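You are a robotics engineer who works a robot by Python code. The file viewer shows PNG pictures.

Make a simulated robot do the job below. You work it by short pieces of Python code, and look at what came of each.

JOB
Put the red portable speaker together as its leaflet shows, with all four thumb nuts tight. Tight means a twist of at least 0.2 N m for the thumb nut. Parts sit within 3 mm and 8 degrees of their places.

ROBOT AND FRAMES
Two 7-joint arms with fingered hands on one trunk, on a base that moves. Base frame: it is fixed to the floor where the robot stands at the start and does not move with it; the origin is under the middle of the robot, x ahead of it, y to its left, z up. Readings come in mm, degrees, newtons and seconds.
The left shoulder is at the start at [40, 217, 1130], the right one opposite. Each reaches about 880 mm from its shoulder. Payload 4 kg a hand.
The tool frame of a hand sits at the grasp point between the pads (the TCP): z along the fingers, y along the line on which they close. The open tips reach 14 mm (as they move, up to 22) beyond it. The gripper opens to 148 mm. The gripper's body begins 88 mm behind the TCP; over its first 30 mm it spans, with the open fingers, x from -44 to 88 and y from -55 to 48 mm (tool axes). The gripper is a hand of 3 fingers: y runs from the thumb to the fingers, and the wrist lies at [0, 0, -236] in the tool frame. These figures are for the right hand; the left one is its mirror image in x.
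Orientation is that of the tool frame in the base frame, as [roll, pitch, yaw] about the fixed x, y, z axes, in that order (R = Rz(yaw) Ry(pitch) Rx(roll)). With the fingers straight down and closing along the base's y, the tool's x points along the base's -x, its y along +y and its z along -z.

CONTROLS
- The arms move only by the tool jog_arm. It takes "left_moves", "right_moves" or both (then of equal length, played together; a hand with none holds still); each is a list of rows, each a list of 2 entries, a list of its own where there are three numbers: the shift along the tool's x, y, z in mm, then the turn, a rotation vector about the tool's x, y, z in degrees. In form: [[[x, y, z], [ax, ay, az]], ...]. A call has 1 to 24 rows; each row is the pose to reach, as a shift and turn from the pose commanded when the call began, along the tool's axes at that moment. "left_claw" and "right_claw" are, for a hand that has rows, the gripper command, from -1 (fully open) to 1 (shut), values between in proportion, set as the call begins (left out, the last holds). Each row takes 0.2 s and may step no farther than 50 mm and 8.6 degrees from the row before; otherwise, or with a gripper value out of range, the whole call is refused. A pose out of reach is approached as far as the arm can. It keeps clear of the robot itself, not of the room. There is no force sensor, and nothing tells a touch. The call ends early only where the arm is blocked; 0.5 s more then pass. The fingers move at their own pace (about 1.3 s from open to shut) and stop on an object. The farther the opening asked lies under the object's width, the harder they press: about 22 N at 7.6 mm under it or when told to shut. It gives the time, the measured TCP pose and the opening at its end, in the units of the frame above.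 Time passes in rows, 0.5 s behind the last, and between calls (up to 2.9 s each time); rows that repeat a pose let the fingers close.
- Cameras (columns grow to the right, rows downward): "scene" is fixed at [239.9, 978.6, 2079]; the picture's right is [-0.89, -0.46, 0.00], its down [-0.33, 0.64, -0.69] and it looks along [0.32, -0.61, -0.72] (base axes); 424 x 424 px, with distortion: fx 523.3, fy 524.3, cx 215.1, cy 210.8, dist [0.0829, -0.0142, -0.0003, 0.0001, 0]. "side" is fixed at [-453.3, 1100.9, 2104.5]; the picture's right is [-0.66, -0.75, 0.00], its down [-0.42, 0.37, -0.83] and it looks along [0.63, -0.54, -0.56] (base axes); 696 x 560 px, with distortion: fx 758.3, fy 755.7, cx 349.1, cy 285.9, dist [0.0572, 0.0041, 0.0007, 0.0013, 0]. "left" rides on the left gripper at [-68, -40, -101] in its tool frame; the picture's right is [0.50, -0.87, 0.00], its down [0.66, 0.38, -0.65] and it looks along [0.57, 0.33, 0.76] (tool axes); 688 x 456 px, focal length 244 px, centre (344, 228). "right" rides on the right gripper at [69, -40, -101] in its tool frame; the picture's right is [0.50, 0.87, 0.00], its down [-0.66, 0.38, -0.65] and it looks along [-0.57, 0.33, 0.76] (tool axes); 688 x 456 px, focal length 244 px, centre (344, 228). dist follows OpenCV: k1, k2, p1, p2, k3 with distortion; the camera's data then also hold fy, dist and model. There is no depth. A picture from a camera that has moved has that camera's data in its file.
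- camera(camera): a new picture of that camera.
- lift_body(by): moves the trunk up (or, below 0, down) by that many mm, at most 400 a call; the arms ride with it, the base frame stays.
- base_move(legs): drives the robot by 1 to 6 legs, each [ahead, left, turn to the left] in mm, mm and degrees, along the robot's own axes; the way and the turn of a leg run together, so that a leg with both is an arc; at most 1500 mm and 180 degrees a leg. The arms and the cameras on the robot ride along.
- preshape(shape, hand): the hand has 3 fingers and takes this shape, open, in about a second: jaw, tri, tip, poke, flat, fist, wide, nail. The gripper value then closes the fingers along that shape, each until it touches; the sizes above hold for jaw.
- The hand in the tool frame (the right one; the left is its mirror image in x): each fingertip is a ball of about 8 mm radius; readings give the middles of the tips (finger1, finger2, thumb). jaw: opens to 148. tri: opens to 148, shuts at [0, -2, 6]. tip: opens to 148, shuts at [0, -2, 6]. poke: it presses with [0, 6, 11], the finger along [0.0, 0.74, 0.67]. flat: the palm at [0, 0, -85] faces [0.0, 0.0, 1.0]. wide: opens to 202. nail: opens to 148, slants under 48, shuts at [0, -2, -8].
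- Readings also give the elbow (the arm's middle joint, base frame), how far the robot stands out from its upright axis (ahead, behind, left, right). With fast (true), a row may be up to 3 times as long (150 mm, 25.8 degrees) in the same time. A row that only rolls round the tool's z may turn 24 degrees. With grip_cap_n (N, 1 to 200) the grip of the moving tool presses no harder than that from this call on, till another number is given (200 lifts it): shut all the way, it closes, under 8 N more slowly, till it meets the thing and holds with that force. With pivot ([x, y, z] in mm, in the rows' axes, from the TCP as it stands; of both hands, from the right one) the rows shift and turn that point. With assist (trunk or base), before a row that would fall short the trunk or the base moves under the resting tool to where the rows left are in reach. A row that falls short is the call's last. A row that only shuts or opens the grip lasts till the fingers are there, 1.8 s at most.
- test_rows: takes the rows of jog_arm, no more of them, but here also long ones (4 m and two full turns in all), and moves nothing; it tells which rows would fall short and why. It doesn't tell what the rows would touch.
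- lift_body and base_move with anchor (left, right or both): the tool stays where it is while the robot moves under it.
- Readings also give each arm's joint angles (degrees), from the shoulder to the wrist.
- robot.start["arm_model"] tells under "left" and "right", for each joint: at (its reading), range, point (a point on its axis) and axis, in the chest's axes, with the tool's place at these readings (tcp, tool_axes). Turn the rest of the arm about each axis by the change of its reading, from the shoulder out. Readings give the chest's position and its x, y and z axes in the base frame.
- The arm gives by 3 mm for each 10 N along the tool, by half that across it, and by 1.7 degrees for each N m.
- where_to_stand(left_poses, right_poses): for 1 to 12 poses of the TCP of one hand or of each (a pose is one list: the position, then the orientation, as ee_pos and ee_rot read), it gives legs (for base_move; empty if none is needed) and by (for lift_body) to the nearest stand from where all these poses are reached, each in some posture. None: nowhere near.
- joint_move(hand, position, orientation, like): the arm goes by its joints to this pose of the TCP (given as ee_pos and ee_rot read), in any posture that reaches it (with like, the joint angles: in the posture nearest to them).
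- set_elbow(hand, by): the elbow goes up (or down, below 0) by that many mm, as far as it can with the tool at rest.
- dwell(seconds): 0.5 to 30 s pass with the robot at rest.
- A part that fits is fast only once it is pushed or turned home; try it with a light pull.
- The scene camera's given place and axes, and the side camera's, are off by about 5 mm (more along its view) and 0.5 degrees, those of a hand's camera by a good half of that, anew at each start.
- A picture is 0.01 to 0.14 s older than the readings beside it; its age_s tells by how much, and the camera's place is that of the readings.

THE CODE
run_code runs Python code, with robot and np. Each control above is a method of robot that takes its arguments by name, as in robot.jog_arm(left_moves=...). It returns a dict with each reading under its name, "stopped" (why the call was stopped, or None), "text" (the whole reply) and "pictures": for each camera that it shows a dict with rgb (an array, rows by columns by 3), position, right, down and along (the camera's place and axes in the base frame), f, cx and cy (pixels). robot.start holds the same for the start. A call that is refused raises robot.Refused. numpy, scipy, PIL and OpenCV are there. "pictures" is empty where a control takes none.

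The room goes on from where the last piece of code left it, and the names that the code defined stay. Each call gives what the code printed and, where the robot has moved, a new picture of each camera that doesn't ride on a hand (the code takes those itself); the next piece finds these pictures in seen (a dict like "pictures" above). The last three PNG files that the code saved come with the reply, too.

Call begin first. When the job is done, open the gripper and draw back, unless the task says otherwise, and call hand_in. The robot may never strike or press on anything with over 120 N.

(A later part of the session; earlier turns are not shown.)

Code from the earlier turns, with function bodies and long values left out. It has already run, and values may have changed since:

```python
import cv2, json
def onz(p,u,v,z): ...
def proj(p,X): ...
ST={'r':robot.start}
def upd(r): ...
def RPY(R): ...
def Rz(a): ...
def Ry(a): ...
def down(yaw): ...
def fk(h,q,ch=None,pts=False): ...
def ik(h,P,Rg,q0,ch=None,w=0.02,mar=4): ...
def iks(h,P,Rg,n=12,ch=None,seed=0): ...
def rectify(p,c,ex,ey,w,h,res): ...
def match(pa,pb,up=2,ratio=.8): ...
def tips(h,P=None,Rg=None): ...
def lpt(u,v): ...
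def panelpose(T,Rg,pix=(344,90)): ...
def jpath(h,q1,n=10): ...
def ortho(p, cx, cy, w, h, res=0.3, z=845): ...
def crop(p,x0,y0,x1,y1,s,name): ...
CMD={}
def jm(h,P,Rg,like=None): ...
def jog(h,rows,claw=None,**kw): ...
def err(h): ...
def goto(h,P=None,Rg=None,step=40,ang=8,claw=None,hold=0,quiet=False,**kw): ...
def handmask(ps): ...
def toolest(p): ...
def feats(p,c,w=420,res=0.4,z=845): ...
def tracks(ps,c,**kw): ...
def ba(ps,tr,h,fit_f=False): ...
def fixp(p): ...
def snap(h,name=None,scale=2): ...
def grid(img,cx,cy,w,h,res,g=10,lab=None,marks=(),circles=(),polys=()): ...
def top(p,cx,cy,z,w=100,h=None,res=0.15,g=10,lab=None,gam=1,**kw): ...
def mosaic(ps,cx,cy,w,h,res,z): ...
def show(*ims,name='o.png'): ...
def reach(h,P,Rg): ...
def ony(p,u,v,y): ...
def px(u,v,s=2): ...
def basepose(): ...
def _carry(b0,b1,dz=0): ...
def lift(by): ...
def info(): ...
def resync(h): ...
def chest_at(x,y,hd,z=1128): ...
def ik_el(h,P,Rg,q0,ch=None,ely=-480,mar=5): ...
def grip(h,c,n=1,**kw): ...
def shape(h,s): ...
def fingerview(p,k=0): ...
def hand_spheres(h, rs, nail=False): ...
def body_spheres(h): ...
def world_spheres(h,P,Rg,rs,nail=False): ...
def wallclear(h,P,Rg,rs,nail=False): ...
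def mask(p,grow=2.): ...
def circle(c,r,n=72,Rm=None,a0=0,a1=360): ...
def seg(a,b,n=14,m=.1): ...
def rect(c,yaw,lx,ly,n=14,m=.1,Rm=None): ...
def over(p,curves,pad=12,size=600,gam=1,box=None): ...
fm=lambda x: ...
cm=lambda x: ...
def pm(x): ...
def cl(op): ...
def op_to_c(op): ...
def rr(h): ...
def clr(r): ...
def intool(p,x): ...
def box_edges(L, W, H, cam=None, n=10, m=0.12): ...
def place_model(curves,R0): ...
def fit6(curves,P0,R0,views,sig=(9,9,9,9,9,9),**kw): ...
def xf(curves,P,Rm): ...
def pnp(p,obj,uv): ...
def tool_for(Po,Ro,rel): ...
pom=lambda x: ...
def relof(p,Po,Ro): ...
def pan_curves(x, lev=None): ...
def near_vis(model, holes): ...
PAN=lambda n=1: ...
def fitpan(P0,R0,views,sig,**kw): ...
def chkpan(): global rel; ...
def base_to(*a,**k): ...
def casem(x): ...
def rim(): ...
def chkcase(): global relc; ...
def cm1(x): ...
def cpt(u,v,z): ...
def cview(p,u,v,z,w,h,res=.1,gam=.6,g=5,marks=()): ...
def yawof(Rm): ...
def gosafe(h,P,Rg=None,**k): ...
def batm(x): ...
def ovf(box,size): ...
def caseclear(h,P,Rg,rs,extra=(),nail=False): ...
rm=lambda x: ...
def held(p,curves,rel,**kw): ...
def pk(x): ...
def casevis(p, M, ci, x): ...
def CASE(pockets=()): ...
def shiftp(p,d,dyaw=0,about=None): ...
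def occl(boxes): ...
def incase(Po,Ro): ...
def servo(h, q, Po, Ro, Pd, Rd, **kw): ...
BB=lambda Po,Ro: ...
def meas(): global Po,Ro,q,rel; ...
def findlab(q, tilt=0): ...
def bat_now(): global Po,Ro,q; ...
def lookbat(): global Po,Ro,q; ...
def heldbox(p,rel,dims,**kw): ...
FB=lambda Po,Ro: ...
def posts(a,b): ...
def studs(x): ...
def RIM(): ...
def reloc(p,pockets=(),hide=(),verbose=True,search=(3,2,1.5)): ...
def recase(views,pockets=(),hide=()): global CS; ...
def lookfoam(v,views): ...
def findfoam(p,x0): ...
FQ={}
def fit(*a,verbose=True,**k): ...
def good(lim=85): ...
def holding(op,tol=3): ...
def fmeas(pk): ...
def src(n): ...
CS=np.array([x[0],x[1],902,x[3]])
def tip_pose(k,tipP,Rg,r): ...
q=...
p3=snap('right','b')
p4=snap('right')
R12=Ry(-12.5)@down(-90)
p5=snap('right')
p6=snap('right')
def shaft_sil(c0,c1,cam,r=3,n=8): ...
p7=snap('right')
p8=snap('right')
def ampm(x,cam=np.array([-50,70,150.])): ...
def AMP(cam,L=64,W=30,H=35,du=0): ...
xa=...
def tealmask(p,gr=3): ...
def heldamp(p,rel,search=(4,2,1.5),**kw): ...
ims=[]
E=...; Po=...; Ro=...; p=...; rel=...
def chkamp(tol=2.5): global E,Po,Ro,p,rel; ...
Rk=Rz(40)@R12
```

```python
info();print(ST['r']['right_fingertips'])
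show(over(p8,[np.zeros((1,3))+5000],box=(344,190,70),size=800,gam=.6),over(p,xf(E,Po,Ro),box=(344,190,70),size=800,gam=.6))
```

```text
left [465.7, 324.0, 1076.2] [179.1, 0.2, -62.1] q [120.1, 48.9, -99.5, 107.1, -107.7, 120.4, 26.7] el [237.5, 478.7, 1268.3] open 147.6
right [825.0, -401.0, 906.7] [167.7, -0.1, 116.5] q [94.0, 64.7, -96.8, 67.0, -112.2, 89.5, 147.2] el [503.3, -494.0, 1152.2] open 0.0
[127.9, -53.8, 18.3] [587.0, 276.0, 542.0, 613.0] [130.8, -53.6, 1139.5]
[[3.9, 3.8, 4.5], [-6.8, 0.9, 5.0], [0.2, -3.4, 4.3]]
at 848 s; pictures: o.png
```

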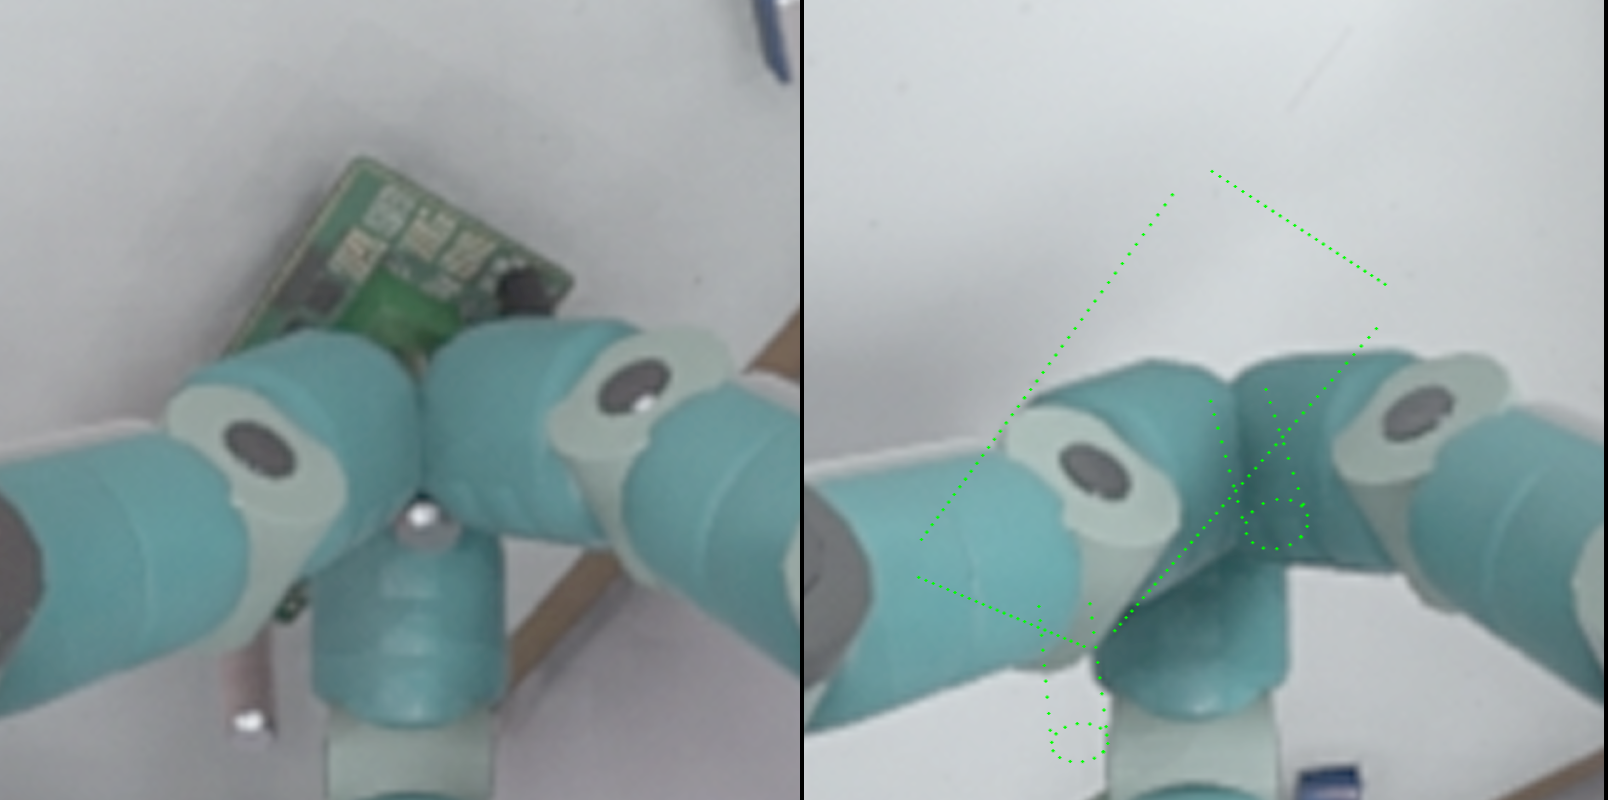

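```python
grip('right',clr(50),2)
p=snap('right','a')
s=seen['side'];show(cv2.resize(s['rgb'][190:330,400:560],None,fx=6,fy=6,interpolation=cv2.INTER_CUBIC),name='b.png')
```

```text
at 850 s; pictures: scene, side, a.png, b.png
```

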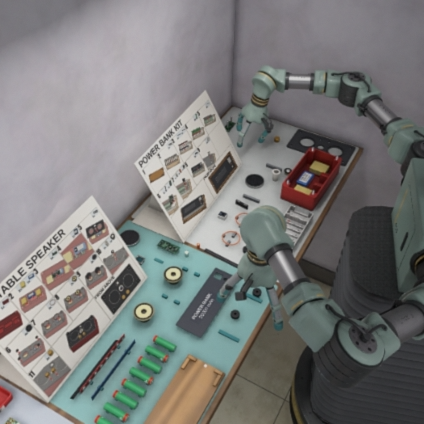

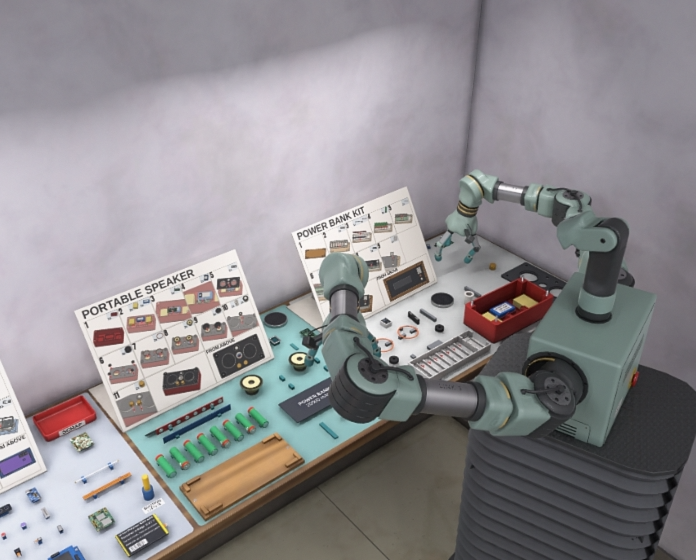

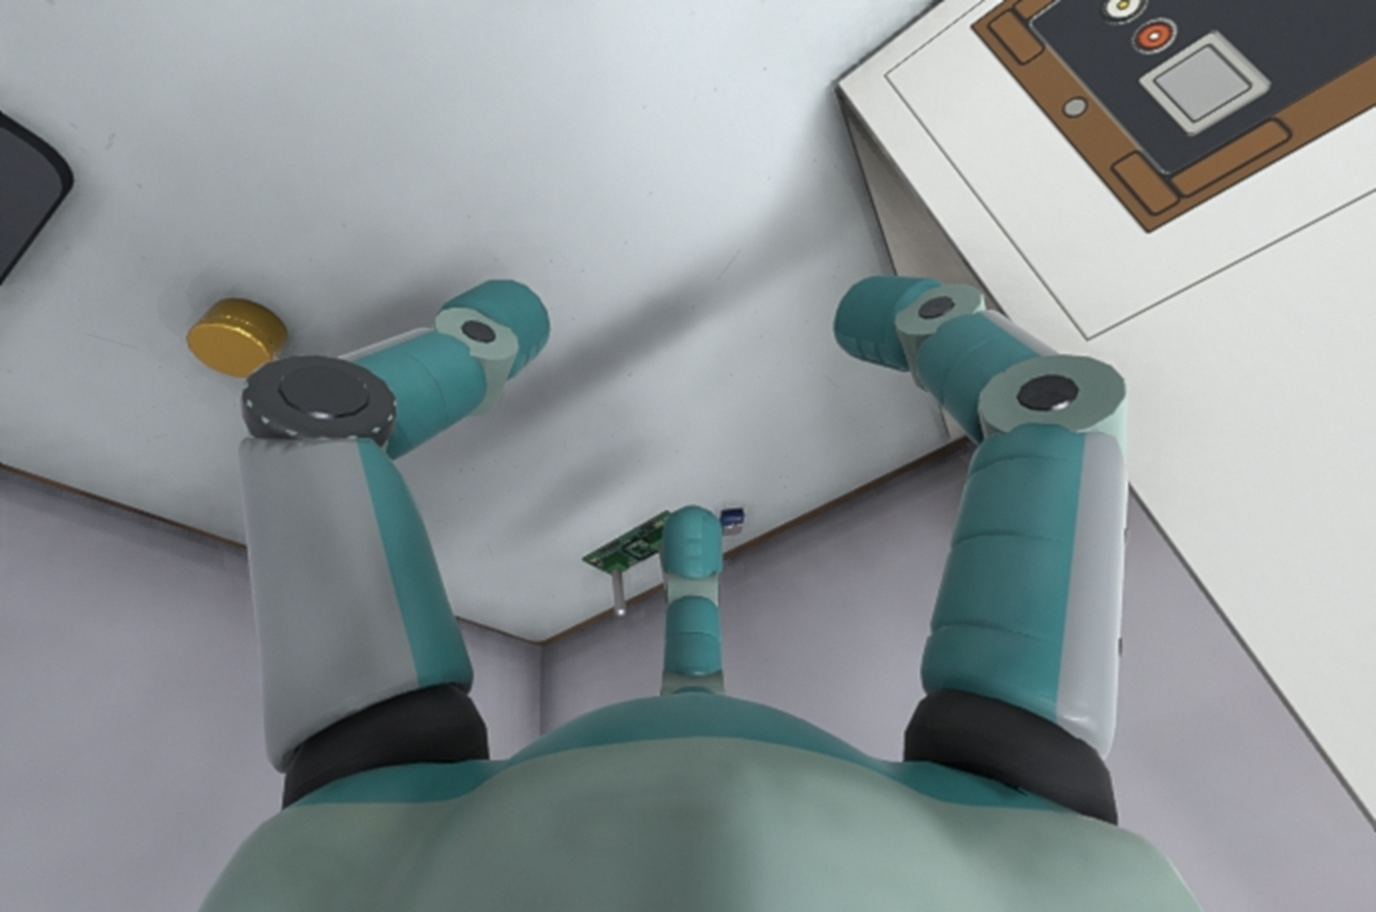

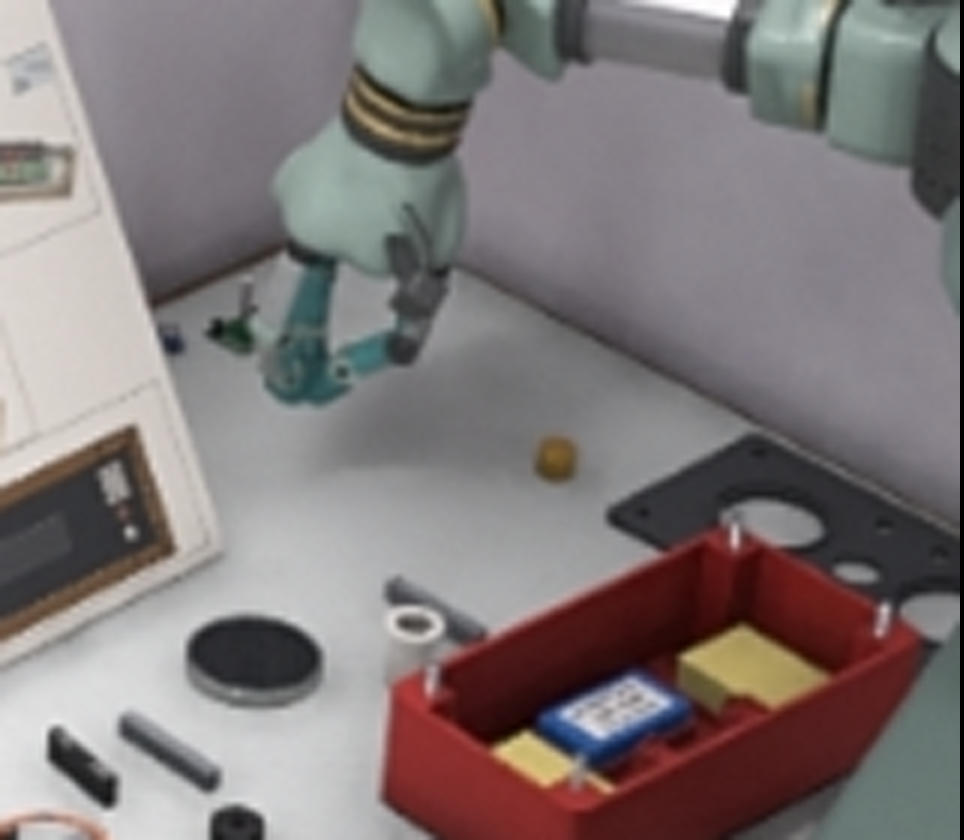

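```python
print(onz(p,*px(620,612),878.4),onz(p,*px(583,558),843),onz(p,*px(668,511),843))
show(top(p,935,-490,843.5,w=140,h=120,res=.15,gam=.6,g=10))
```

```text
[ 943.9 -517.9  878.4] [ 930.8 -531.   843. ] [ 930.7 -469.6  843. ]
at 850 s; pictures: o.png
```

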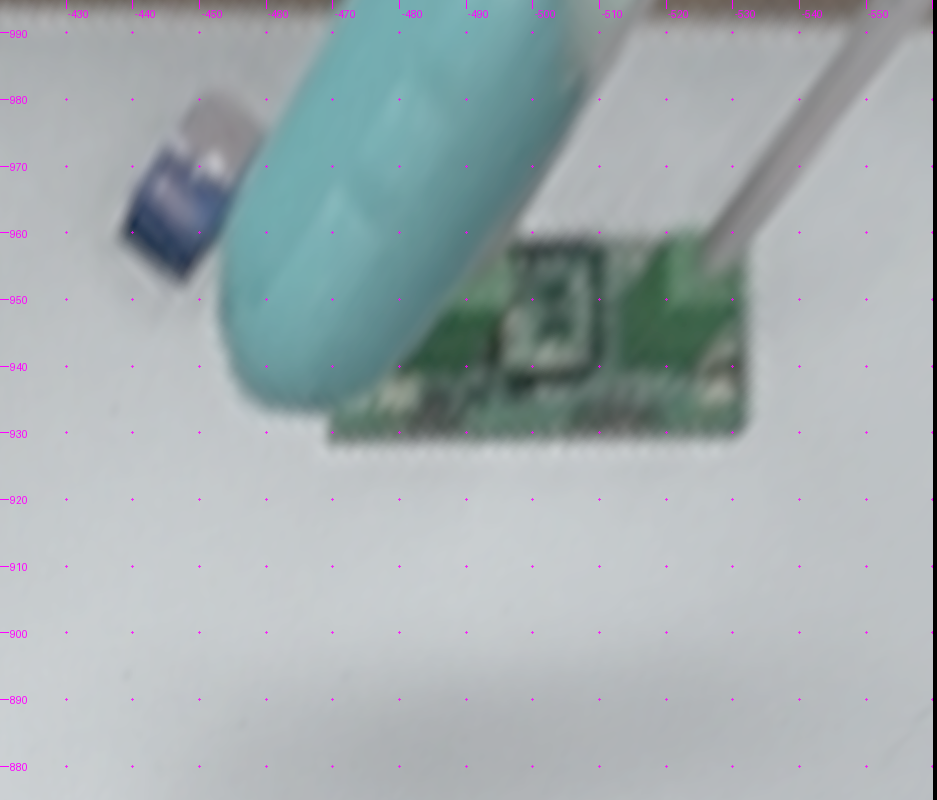

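```python
resync('right');resync('left')
goto('right',[825,-410,912],Ry(-5)@down(-45),claw=clr(30))
base_to(213,-95,18.3);info();resync('right');resync('left')
pa=snap('right')
Rv=Ry(-4)@down(-30)
print(wallclear('right',[944,-483,872],Rv,17),wallclear('right',[940,-483,900],Rv,20),reach('right',[944,-483,872],Rv))
gosafe('right',[930,-483,900],Rv,seg=20,ymin=-540,claw=clr(24));info()
pb=snap('right')
x0=[945,-500,844.3,1.5]
def ampon(x0,views,**k):
    for p in views: tealmask(p)
    cam=Rz(-x0[3])@(views[-1]['position']-x0[:3]);E=AMP(cam,*xa[4:])
    x=fit(lambda x:xf(E,np.array(x[:3]),Rz(x[3])),x0,views,sig=[9,9,1.5,9],search=(6,3,2,1.5),**k);return x,E
xb,E=ampon(x0,[pa,pb])
show(*[over(p,xf(E,xb[:3],Rz(xb[3])),size=700,gam=.6) for p in (pa,pb)])
```

```text
base [211.9 -95.7  18.1] out [613.0, 276.0, 543.0, 609.0] err [-2.5  2.1  0.2] [1.8 3.5 0.4]
left [549.0, 282.0, 1076.5] [179.1, 0.2, -62.1] q [120.3, 49.3, -99.5, 107.4, -107.7, 120.5, 26.7] el [317.1, 437.5, 1267.2] open 147.6
right [910.2, -450.2, 913.1] [176.5, 3.5, 134.9] q [97.8, 58.7, -103.0, 58.6, -114.8, 98.2, 122.5] el [611.1, -505.0, 1164.5] open 44.3
[212.0, -95.7, 18.1] [615.0, 276.0, 544.0, 608.0] [214.9, -94.1, 1140.1]
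{'right': np.float64(79.0), 'back': np.float64(-0.5), 'table': np.float64(16.4)} {'right': np.float64(79.0), 'back': np.float64(1.3), 'table': np.float64(44.3)} True
left [548.6, 282.0, 1075.8] [179.1, 0.2, -62.1] q [120.2, 49.1, -99.4, 107.4, -107.7, 120.5, 26.8] el [319.7, 437.9, 1266.4] open 147.6
right [928.7, -483.2, 900.4] [178.0, 3.4, 149.7] q [95.2, 54.0, -104.1, 41.6, -110.6, 97.8, 95.3] el [631.8, -477.7, 1154.8] open 31.7
[212.0, -95.7, 18.1] [624.0, 276.0, 543.0, 649.0] [215.3, -94.0, 1140.0]
fit [945.02, -501.64, 843.67, 0.95] n [113, 119] med 0.20 in 98%
at 859 s; pictures: scene, side, o.png
```

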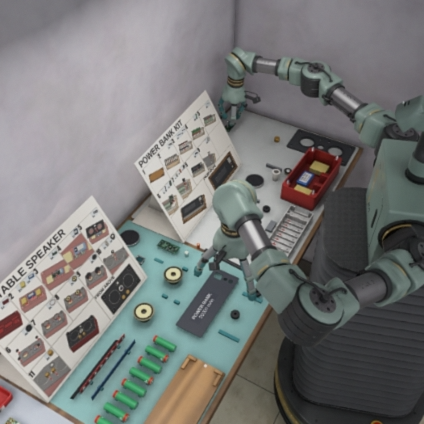

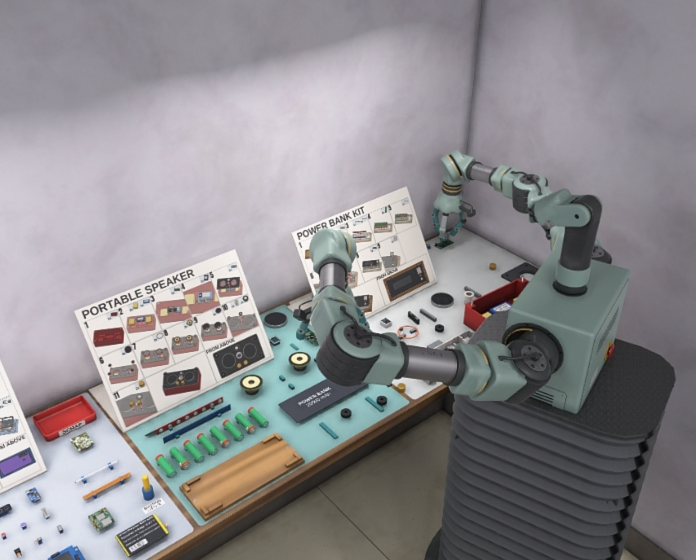

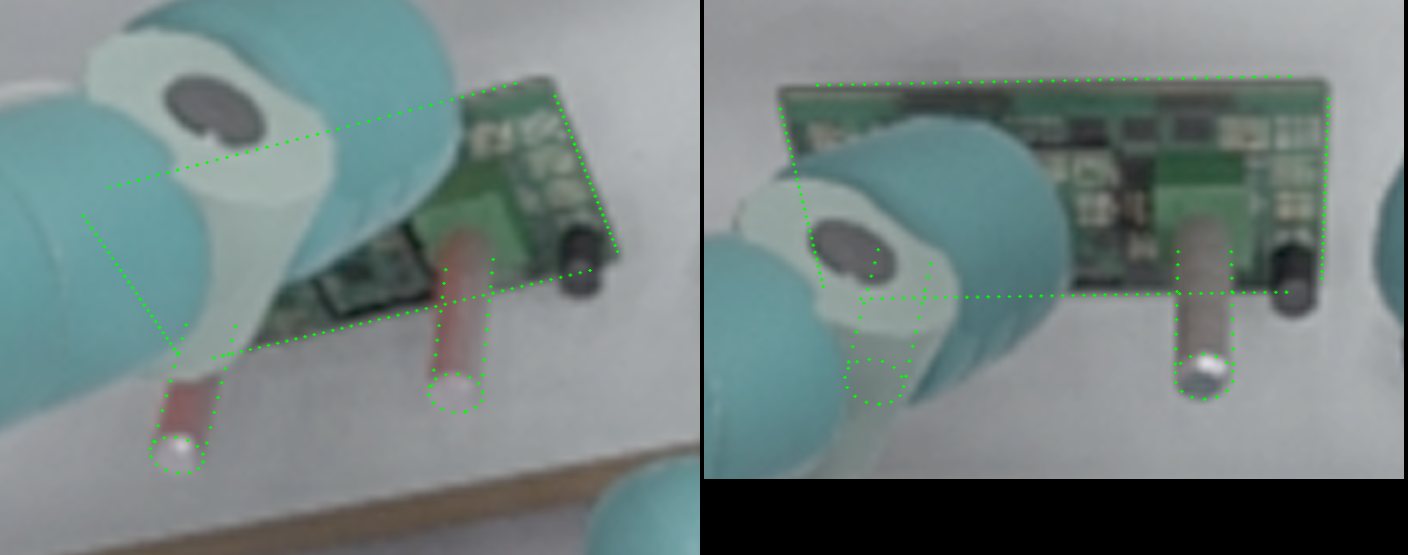

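```python
Rv=Ry(-6)@down(-29)
S1=xb[:3]+Rz(xb[3])@[xa[7],17,xa[6]];print(S1)
Pg=S1-[0,0,14]-Rv@[0,0,6];print(wallclear('right',Pg,Rv,16))
goto('right',Pg+[-1,0,26],Rv,claw=clr(16));goto('right',Pg,step=7);print(err('right'),rr('right'))
p5=snap('right')
grip('right',1,3,grip_cap_n=5);print(ST['r']['right_fingertips'])
p6=snap('right');rel=relof(p6,xb[:3],Rz(xb[3]))
Po,Ro,rel,E=heldamp(p6,rel);print(rel[0],RPY(Ro))
ims=[over(p5,xf(E,xb[:3],Rz(xb[3])),box=(344,190,70),size=600,gam=.6),over(p6,xf(E,Po,Ro),box=(344,190,70),size=600,gam=.6)]
goto('right',Pg+[0,0,4],step=2);print(ST['r']['right_fingertips'])
gosafe('right',Pg+[-35,0,4],step=10,ymin=-540);print(ST['r']['right_fingertips'],ST['r']['right_elbow'])
p7=snap('right');Po,Ro,rel,E=heldamp(p7,rel);print(rel[0],RPY(Ro))
show(*ims,over(p7,xf(E,Po,Ro),box=(344,190,70),size=600,gam=.6))
```

```text
[ 943.7 -484.7  878.9]
{'right': np.float64(77.3), 'back': np.float64(2.8), 'table': np.float64(15.0)}
(array([ 0. , -0.2, -0.5]), array([-0.2,  0.1,  0. ])) (array([15.9, 14.8, 16. ]), array([6.9, 5.9, 6.1]))
[[7.8, 4.1, 6.4], [-8.1, 5.2, 5.9], [-0.2, -9.4, 6.0]]
fit [944.24, -501.57, 846.27, 2.93, -4.18, 2.7] n [70] med 0.07 in 100%
[ -6.8 -15.1  24.1] [ 2.8 -4.3  3.6]
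[[8.1, 3.8, 5.8], [-8.1, 5.2, 5.9], [-0.2, -9.4, 6.0]]
[[8.1, 3.8, 5.8], [-8.1, 5.2, 5.9], [-0.2, -9.4, 6.0]] [604.9, -518.5, 1141.1]
fit [910.29, -500.25, 849.61, 2.59, -0.2, -0.44] n [70] med 0.09 in 99%
[ -6.6 -14.1  25.5] [ 5.4 -4.7  3. ]
at 867 s; pictures: scene, side, o.png
```

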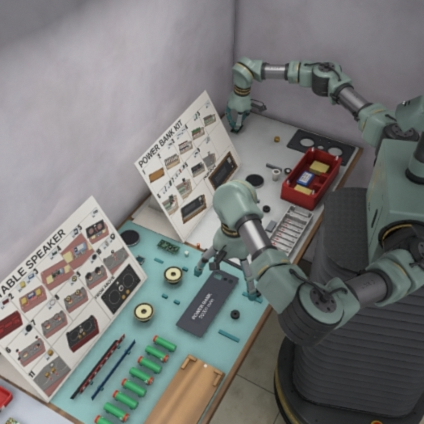

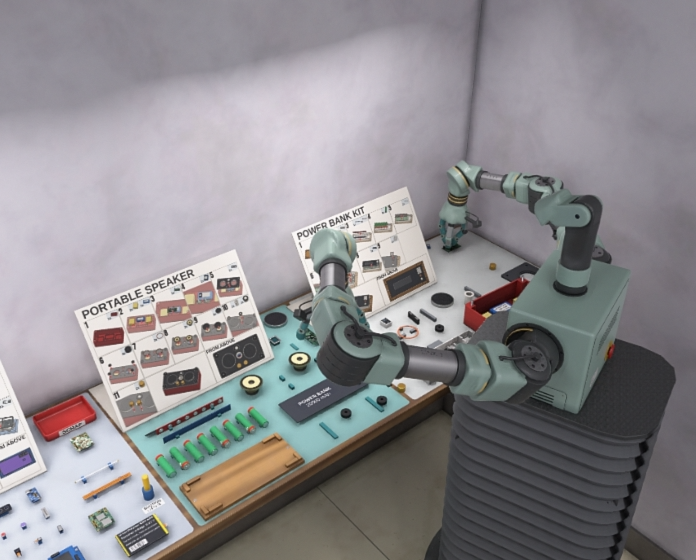

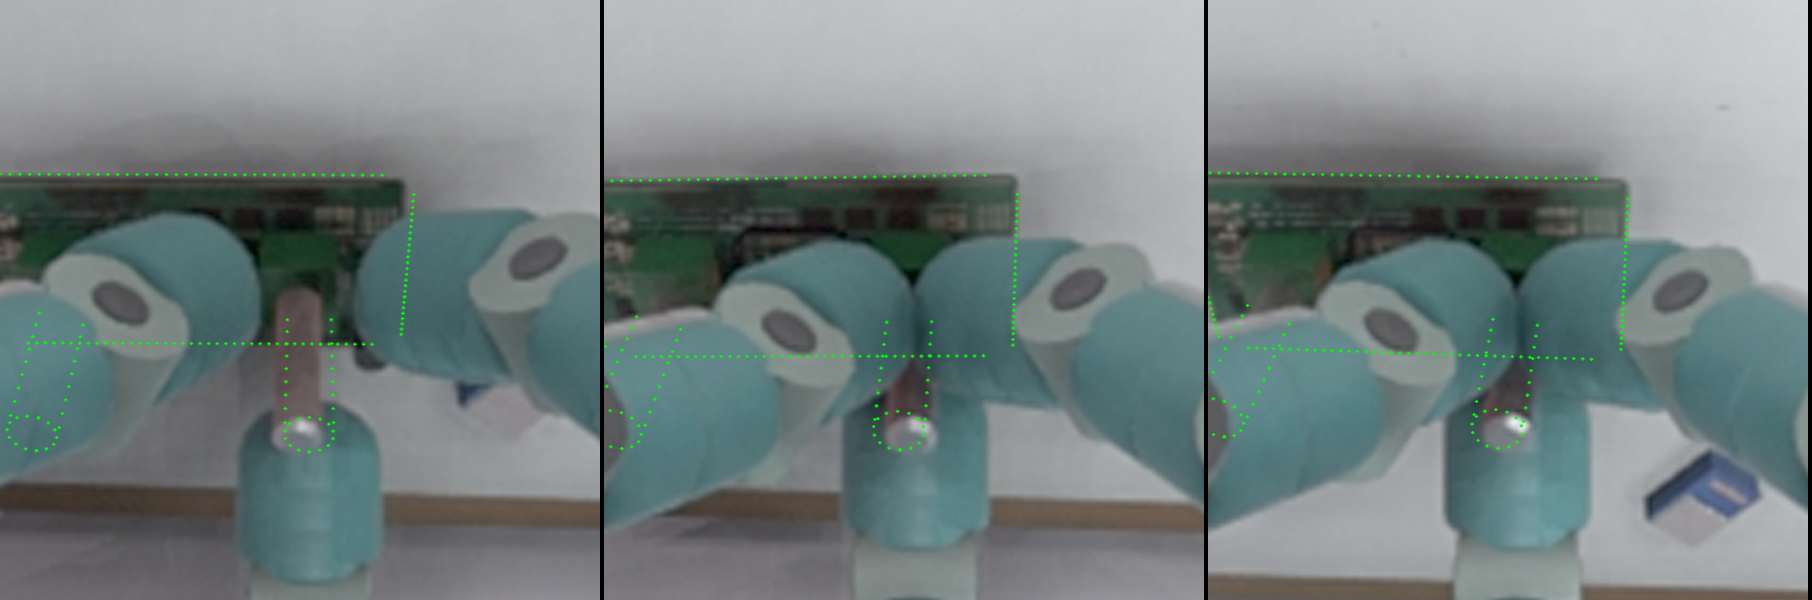

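```python
def heldamp(p,rel,search=(4,2,1.5),**kw):
    m=tealmask(p);P,Rt=p['T'];Po,Ro=P+Rt@rel[0],Rt@rel[1];E=AMP(Ro.T@(p['position']-Po),*xa[4:])
    a=proj(p,Po+Ro@[xa[7],17,xa[6]]);b=proj(p,Po+Ro@[xa[7],17,xa[6]-7]);cv2.line(m,tuple(int(v) for v in a),tuple(int(v) for v in b),0,18)
    Po,Ro=fit6(E,Po,Ro,[p],search=search,**kw);return Po,Ro,relof(p,Po,Ro),E
def la(tag=''):
    global Po,Ro,rel,E,p
    p=snap('right');Po,Ro,rel,E=heldamp(p,rel,verbose=False);print(tag,ST['r']['clock'],FQ['txt'].split(' n ')[1],rel[0],'shaft top',rel[0]+rel[1]@[xa[7],17,xa[6]],RPY(Ro),ST['r']['right_fingertips'])
    return over(p,xf(E,Po,Ro),box=(325,185,65),size=480,gam=.6)
ims=[la('start')]
upd(robot.dwell(seconds=4));ims.append(la('5N'))
grip('right',1,2,grip_cap_n=9);ims.append(la('9N'))
upd(robot.dwell(seconds=4));ims.append(la('9N'))
show(*ims)
```

```text
start 866.8 [91] med 0.10 in 97% [ -7.  -14.   26.8] shaft top [-0.7 -0.8 -9.4] [ 3.6 -2.   2.2] [[8.1, 3.8, 5.8], [-8.1, 5.2, 5.9], [-0.2, -9.4, 6.0]]
5N 870.8 [90] med 0.12 in 100% [ -6.5 -14.2  26.4] shaft top [ -0.6  -1.3 -10.1] [ 4.3 -1.9  2.1] [[8.3, 4.3, 5.2], [-8.3, 3.8, 6.4], [-0.2, -9.4, 6.0]]
9N 871.5 [91] med 0.12 in 96% [ -7.3 -14.   26.2] shaft top [ -0.4  -1.  -10. ] [ 3.4 -3.3  1.5] [[6.8, 3.7, 5.7], [-8.3, 3.8, 6.4], [0.8, -8.5, 5.7]]
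9N 875.5 [90] med 0.09 in 98% [ -7.1 -14.2  26.2] shaft top [ -0.5  -0.9 -10. ] [ 3.2 -2.8  1.2] [[6.8, 3.7, 5.7], [-8.3, 3.8, 6.4], [0.8, -8.5, 5.7]]
at 876 s; pictures: scene, side, o.png
```

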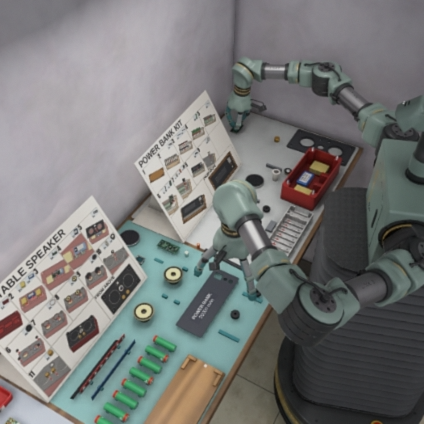

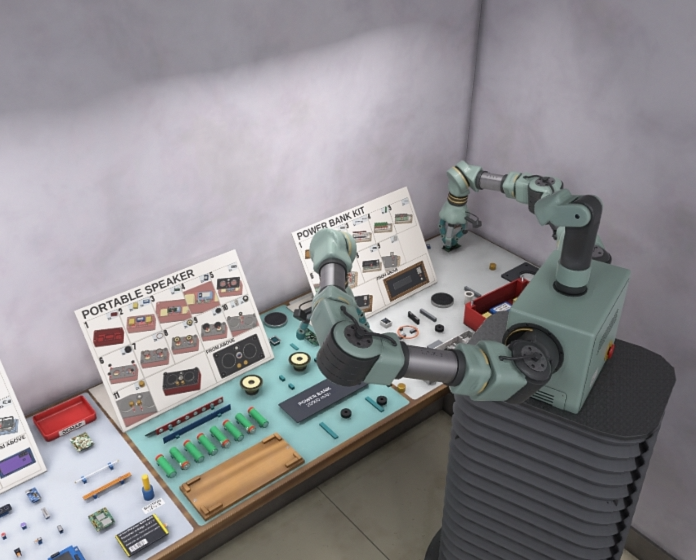

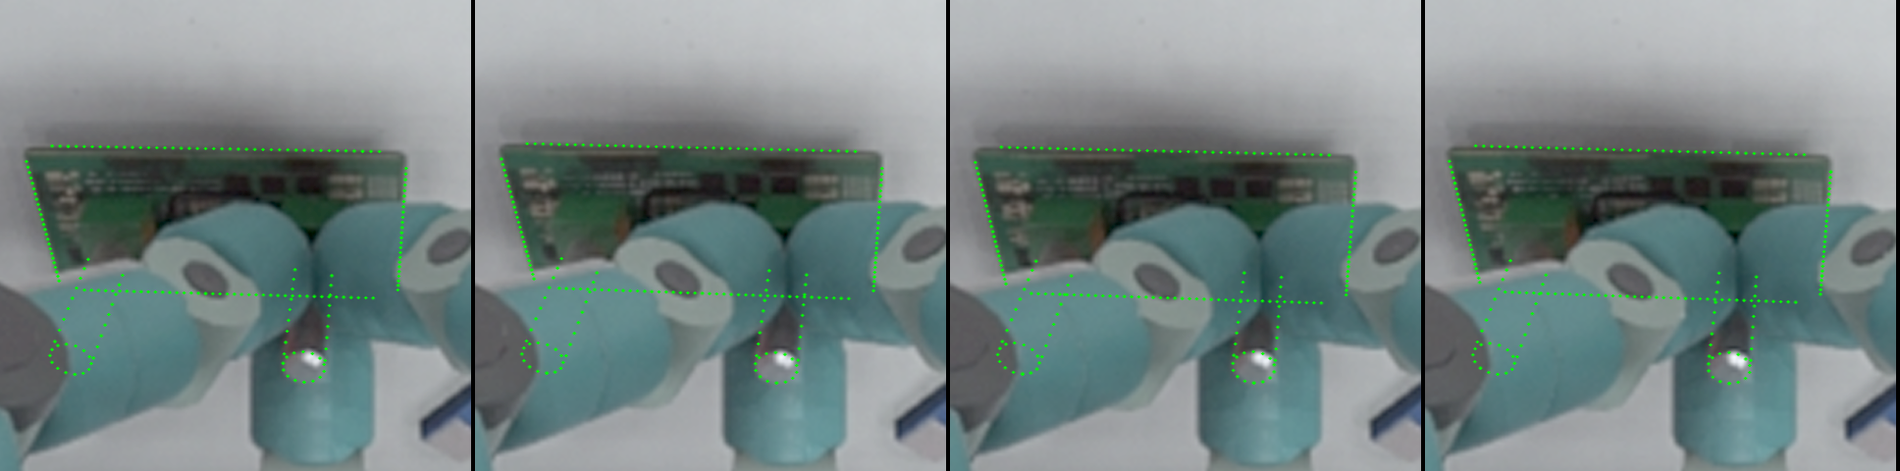

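```python
def heldok():
    r=rr('right')[0]
    if r.mean()<7.3: raise RuntimeError('lost %s'%r)
grip('right',1,1,grip_cap_n=7)
goto('right',CMD['right'][0]+[0,0,4],step=3)
base_to(135,-50,18.1,False);resync('right');resync('left');heldok();ims=[la('base')]
gosafe('right',CMD['right'][0]+[-20,10,10],Rz(10)@CMD['right'][1],step=10,ang=4);heldok();ims.append(la('moved'));info()
show(*ims)
```

```text
base [130.1 -51.3  18.1] out [592.0, 276.0, 542.0, 640.0] err [ 5.5 -0.4 -1. ] [ 4.8 -1.8  0.2]
base 881.9 [79] med 0.09 in 96% [ -8.  -13.5  26.3] shaft top [ 0.4 -1.2 -9.9] [ 3.  -5.3  2.4] [[6.8, 3.7, 5.7], [-8.5, 4.9, 6.6], [0.5, -8.8, 6.2]]
moved 883.1 [87] med 0.16 in 89% [ -8.2 -13.3  26.2] shaft top [ 0.4 -1.  -9.9] [ 2.9 -5.5 12.5] [[6.8, 3.7, 5.7], [-8.5, 4.9, 6.6], [0.2, -8.9, 6.5]]
left [471.3, 324.7, 1075.9] [179.0, 0.0, -62.2] q [120.1, 49.1, -99.4, 107.4, -107.7, 120.4, 26.9] el [243.4, 483.0, 1264.7] open 147.6
right [810.7, -428.9, 889.8] [177.2, 5.1, 160.4] q [95.9, 64.7, -102.8, 65.3, -113.6, 93.6, 99.5] el [508.4, -490.9, 1152.2] open 1.5
[130.0, -51.3, 18.1] [577.0, 276.0, 543.0, 625.0] [137.5, -50.5, 1140.1]
at 883 s; pictures: scene, side, o.png
```

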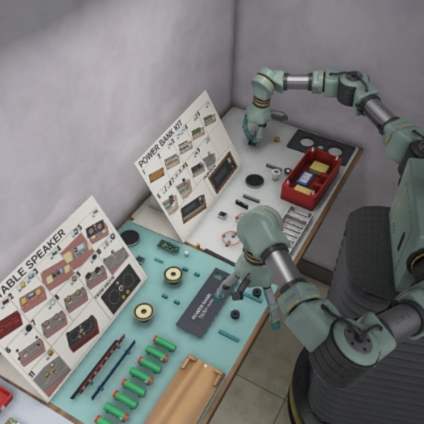

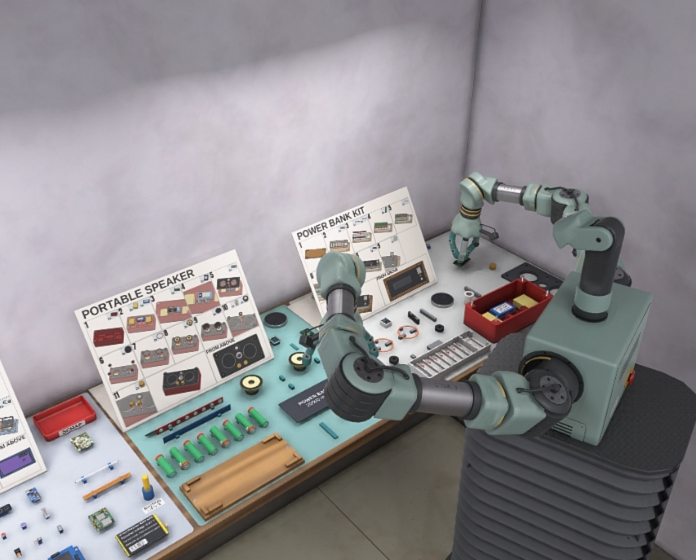

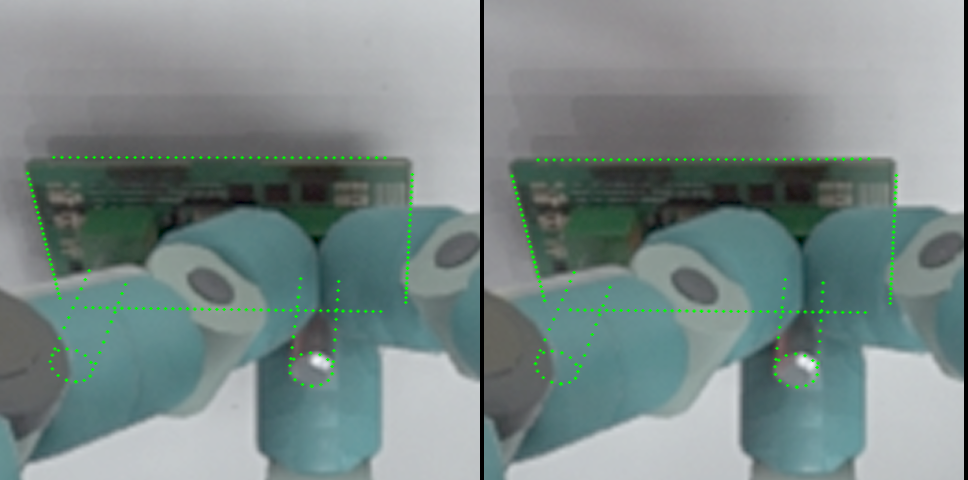

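```python
gosafe('right',[785,-380,962],step=12,seg=50);heldok();ims=[la('up')]
base_to(55,27,-1,False);resync('right');resync('left');heldok();ims.append(la('base'));info()
show(*ims)
```

```text
up 885.7 [91] med 0.06 in 99% [ -7.6 -13.3  26.1] shaft top [  0.2  -1.2 -10.2] [ 3.9 -4.8 11.6] [[8.0, 3.7, 5.7], [-8.5, 4.9, 6.6], [0.2, -8.9, 6.5]]
base [59.1 28.3 -1.2] out [568.0, 276.0, 542.0, 606.0] err [-5.2 -0.2 -0.7] [-3.8 -1.  -0.1]
base 890.7 [89] med 0.19 in 92% [ -8.5 -12.4  26.8] shaft top [-0.5 -1.1 -9.8] [ 4.8 -5.8 -7.4] [[6.9, 4.0, 5.9], [-8.5, 4.9, 6.6], [0.0, -7.7, 5.9]]
left [501.2, 270.5, 1074.9] [179.1, 0.1, -81.5] q [120.1, 49.0, -99.2, 107.7, -107.6, 120.4, 27.3] el [339.9, 494.2, 1264.8] open 147.6
right [564.8, -500.0, 962.6] [177.2, 5.2, 141.3] q [106.0, 65.6, -103.1, 77.8, -119.4, 105.5, 105.5] el [256.9, -514.6, 1180.6] open 1.8
[59.1, 28.3, -1.2] [569.0, 276.0, 543.0, 606.0] [62.7, 26.7, 1140.4]
at 891 s; pictures: scene, side, o.png
```

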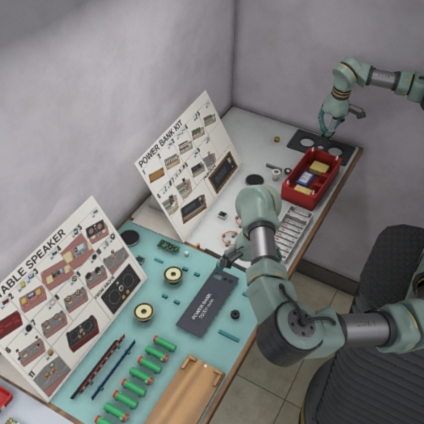

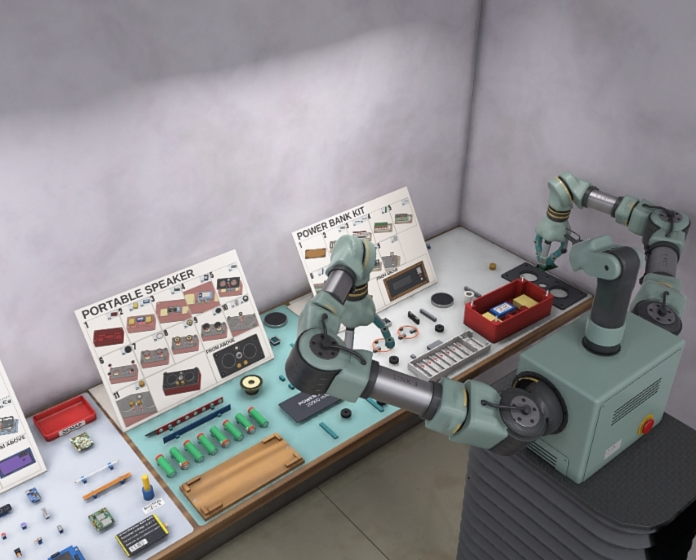

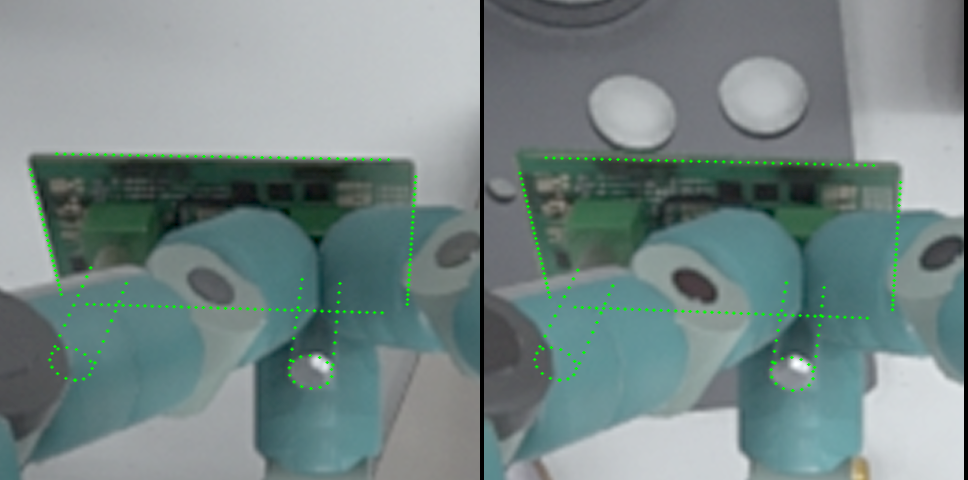

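```python
Rd=Rz(CS[3])
Pt,Rt=tool_for(cpt(-34,0,935),Rd,rel)
gosafe('right',Pt,Rt,step=15,ang=4);heldok()
Pt,Rt=tool_for(cpt(-34,0,912),Rd,rel);goto('right',Pt,Rt,step=10)
def AB(Po,Ro): return (Po,Ro,[-17,-34,-3],[17,34,10])
def ameas(search=(3,2,1.5),sig=(1.5,1.5,1.5,3,3,3)):
    global Po,Ro,rel,E,p,q
    heldok();p=snap('right');Po,Ro,rel,E=heldamp(p,rel,verbose=False,sig=sig,vis=casevis2);t=FQ['txt'].split(' n ')[1]
    q=reloc(p,(),[AB(Po,Ro)],verbose=False,search=search);good(85)
    P,Rt=q['T'];Po,Ro=P+Rt@rel[0],Rt@rel[1]
    print('amp',t,*incase(Po,Ro),'rel',rel[0],'case',q['case'],FQ['txt'].split(' n ')[1],'err',err('right')[0])
    return over(q,xf(E,Po,Ro)+rm(CS),box=(325,185,100,80),size=900,gam=.6)
def casevis2(p,M,ci,x):
    o=p['position'];s=(902-M[:,2])/(o[2]-M[:,2]);Q=M+(o-M)*s[:,None];q=(Q-[CS[0],CS[1],0])@Rz(CS[3])
    return ((np.abs(q[:,0])<54.5)&(np.abs(q[:,1])<109))|(M[:,2]>901)
show(ameas(search=(6,3,2,1.5)))
```

```text
amp [92] med 0.15 in 91% [-34.8   1.6 912.3] [-0.4  0.9  0.5] rel [ -7.6 -12.9  26.3] case [ 554.5 -341.8  901.2   -3.4] [153] med 0.18 in 99% err [ 1.8  0.4 -1.2]
at 898 s; pictures: scene, side, o.png
```

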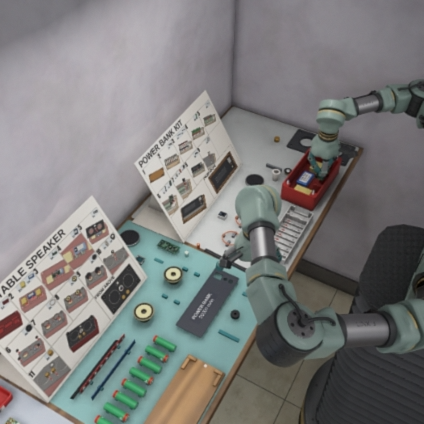

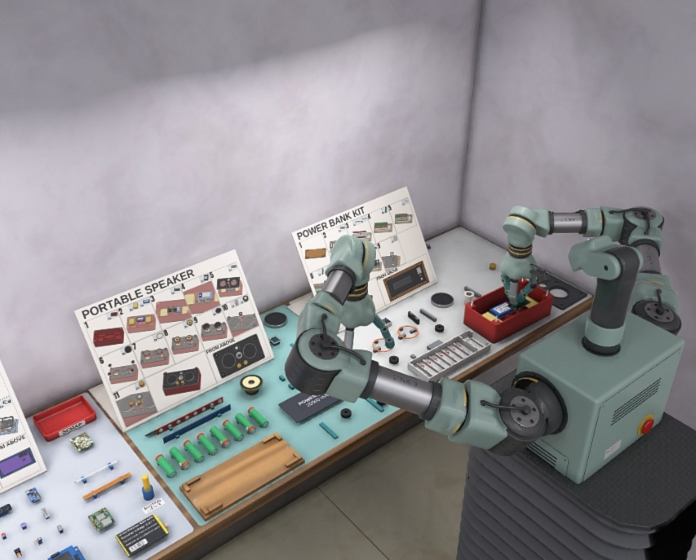

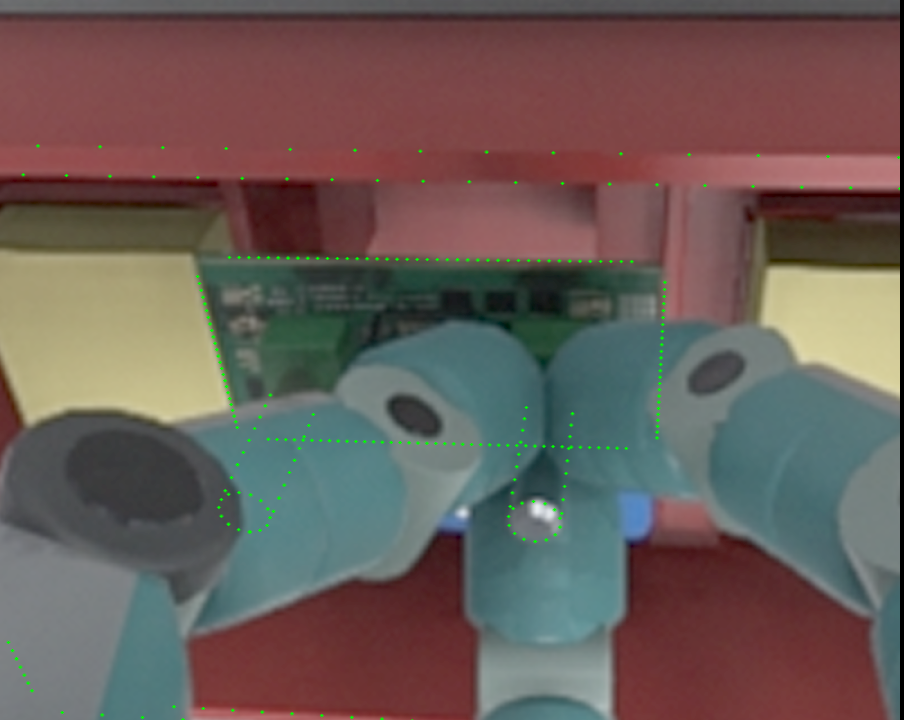

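```python
ims=[]
for u,z in ((-38.6,905),(-38.8,897),(-39,890)):
    servo('right',q,Po,Ro,cpt(u,0,z),Rd,step=5,ang=2);ims.append(ameas())
show(*ims[1:])
```

```text
amp [91] med 0.27 in 89% [-39.8  -0.9 905.7] [-0.3  0.2  0. ] rel [ -7.3 -13.4  25.6] case [ 553.  -342.   902.    -3.4] [142] med 0.17 in 99% err [-0.2 -0.2 -0.3]
amp [48] med 0.11 in 94% [-37.9  -0.2 896.2] [-0.1 -0.4  0.3] rel [ -7.8 -12.7  26.1] case [ 553.  -341.4  902.3   -3.5] [150] med 0.18 in 96% err [ 0.3  0.5 -0. ]
amp [49] med 0.15 in 90% [-37.3   0.2 890.2] [-0.3 -1.7 -0.2] rel [ -8.6 -12.3  26. ] case [ 553.2 -341.6  902.2   -3.4] [156] med 0.17 in 99% err [ 1.7  0.  -0.6]
at 900 s; pictures: scene, side, o.png
```

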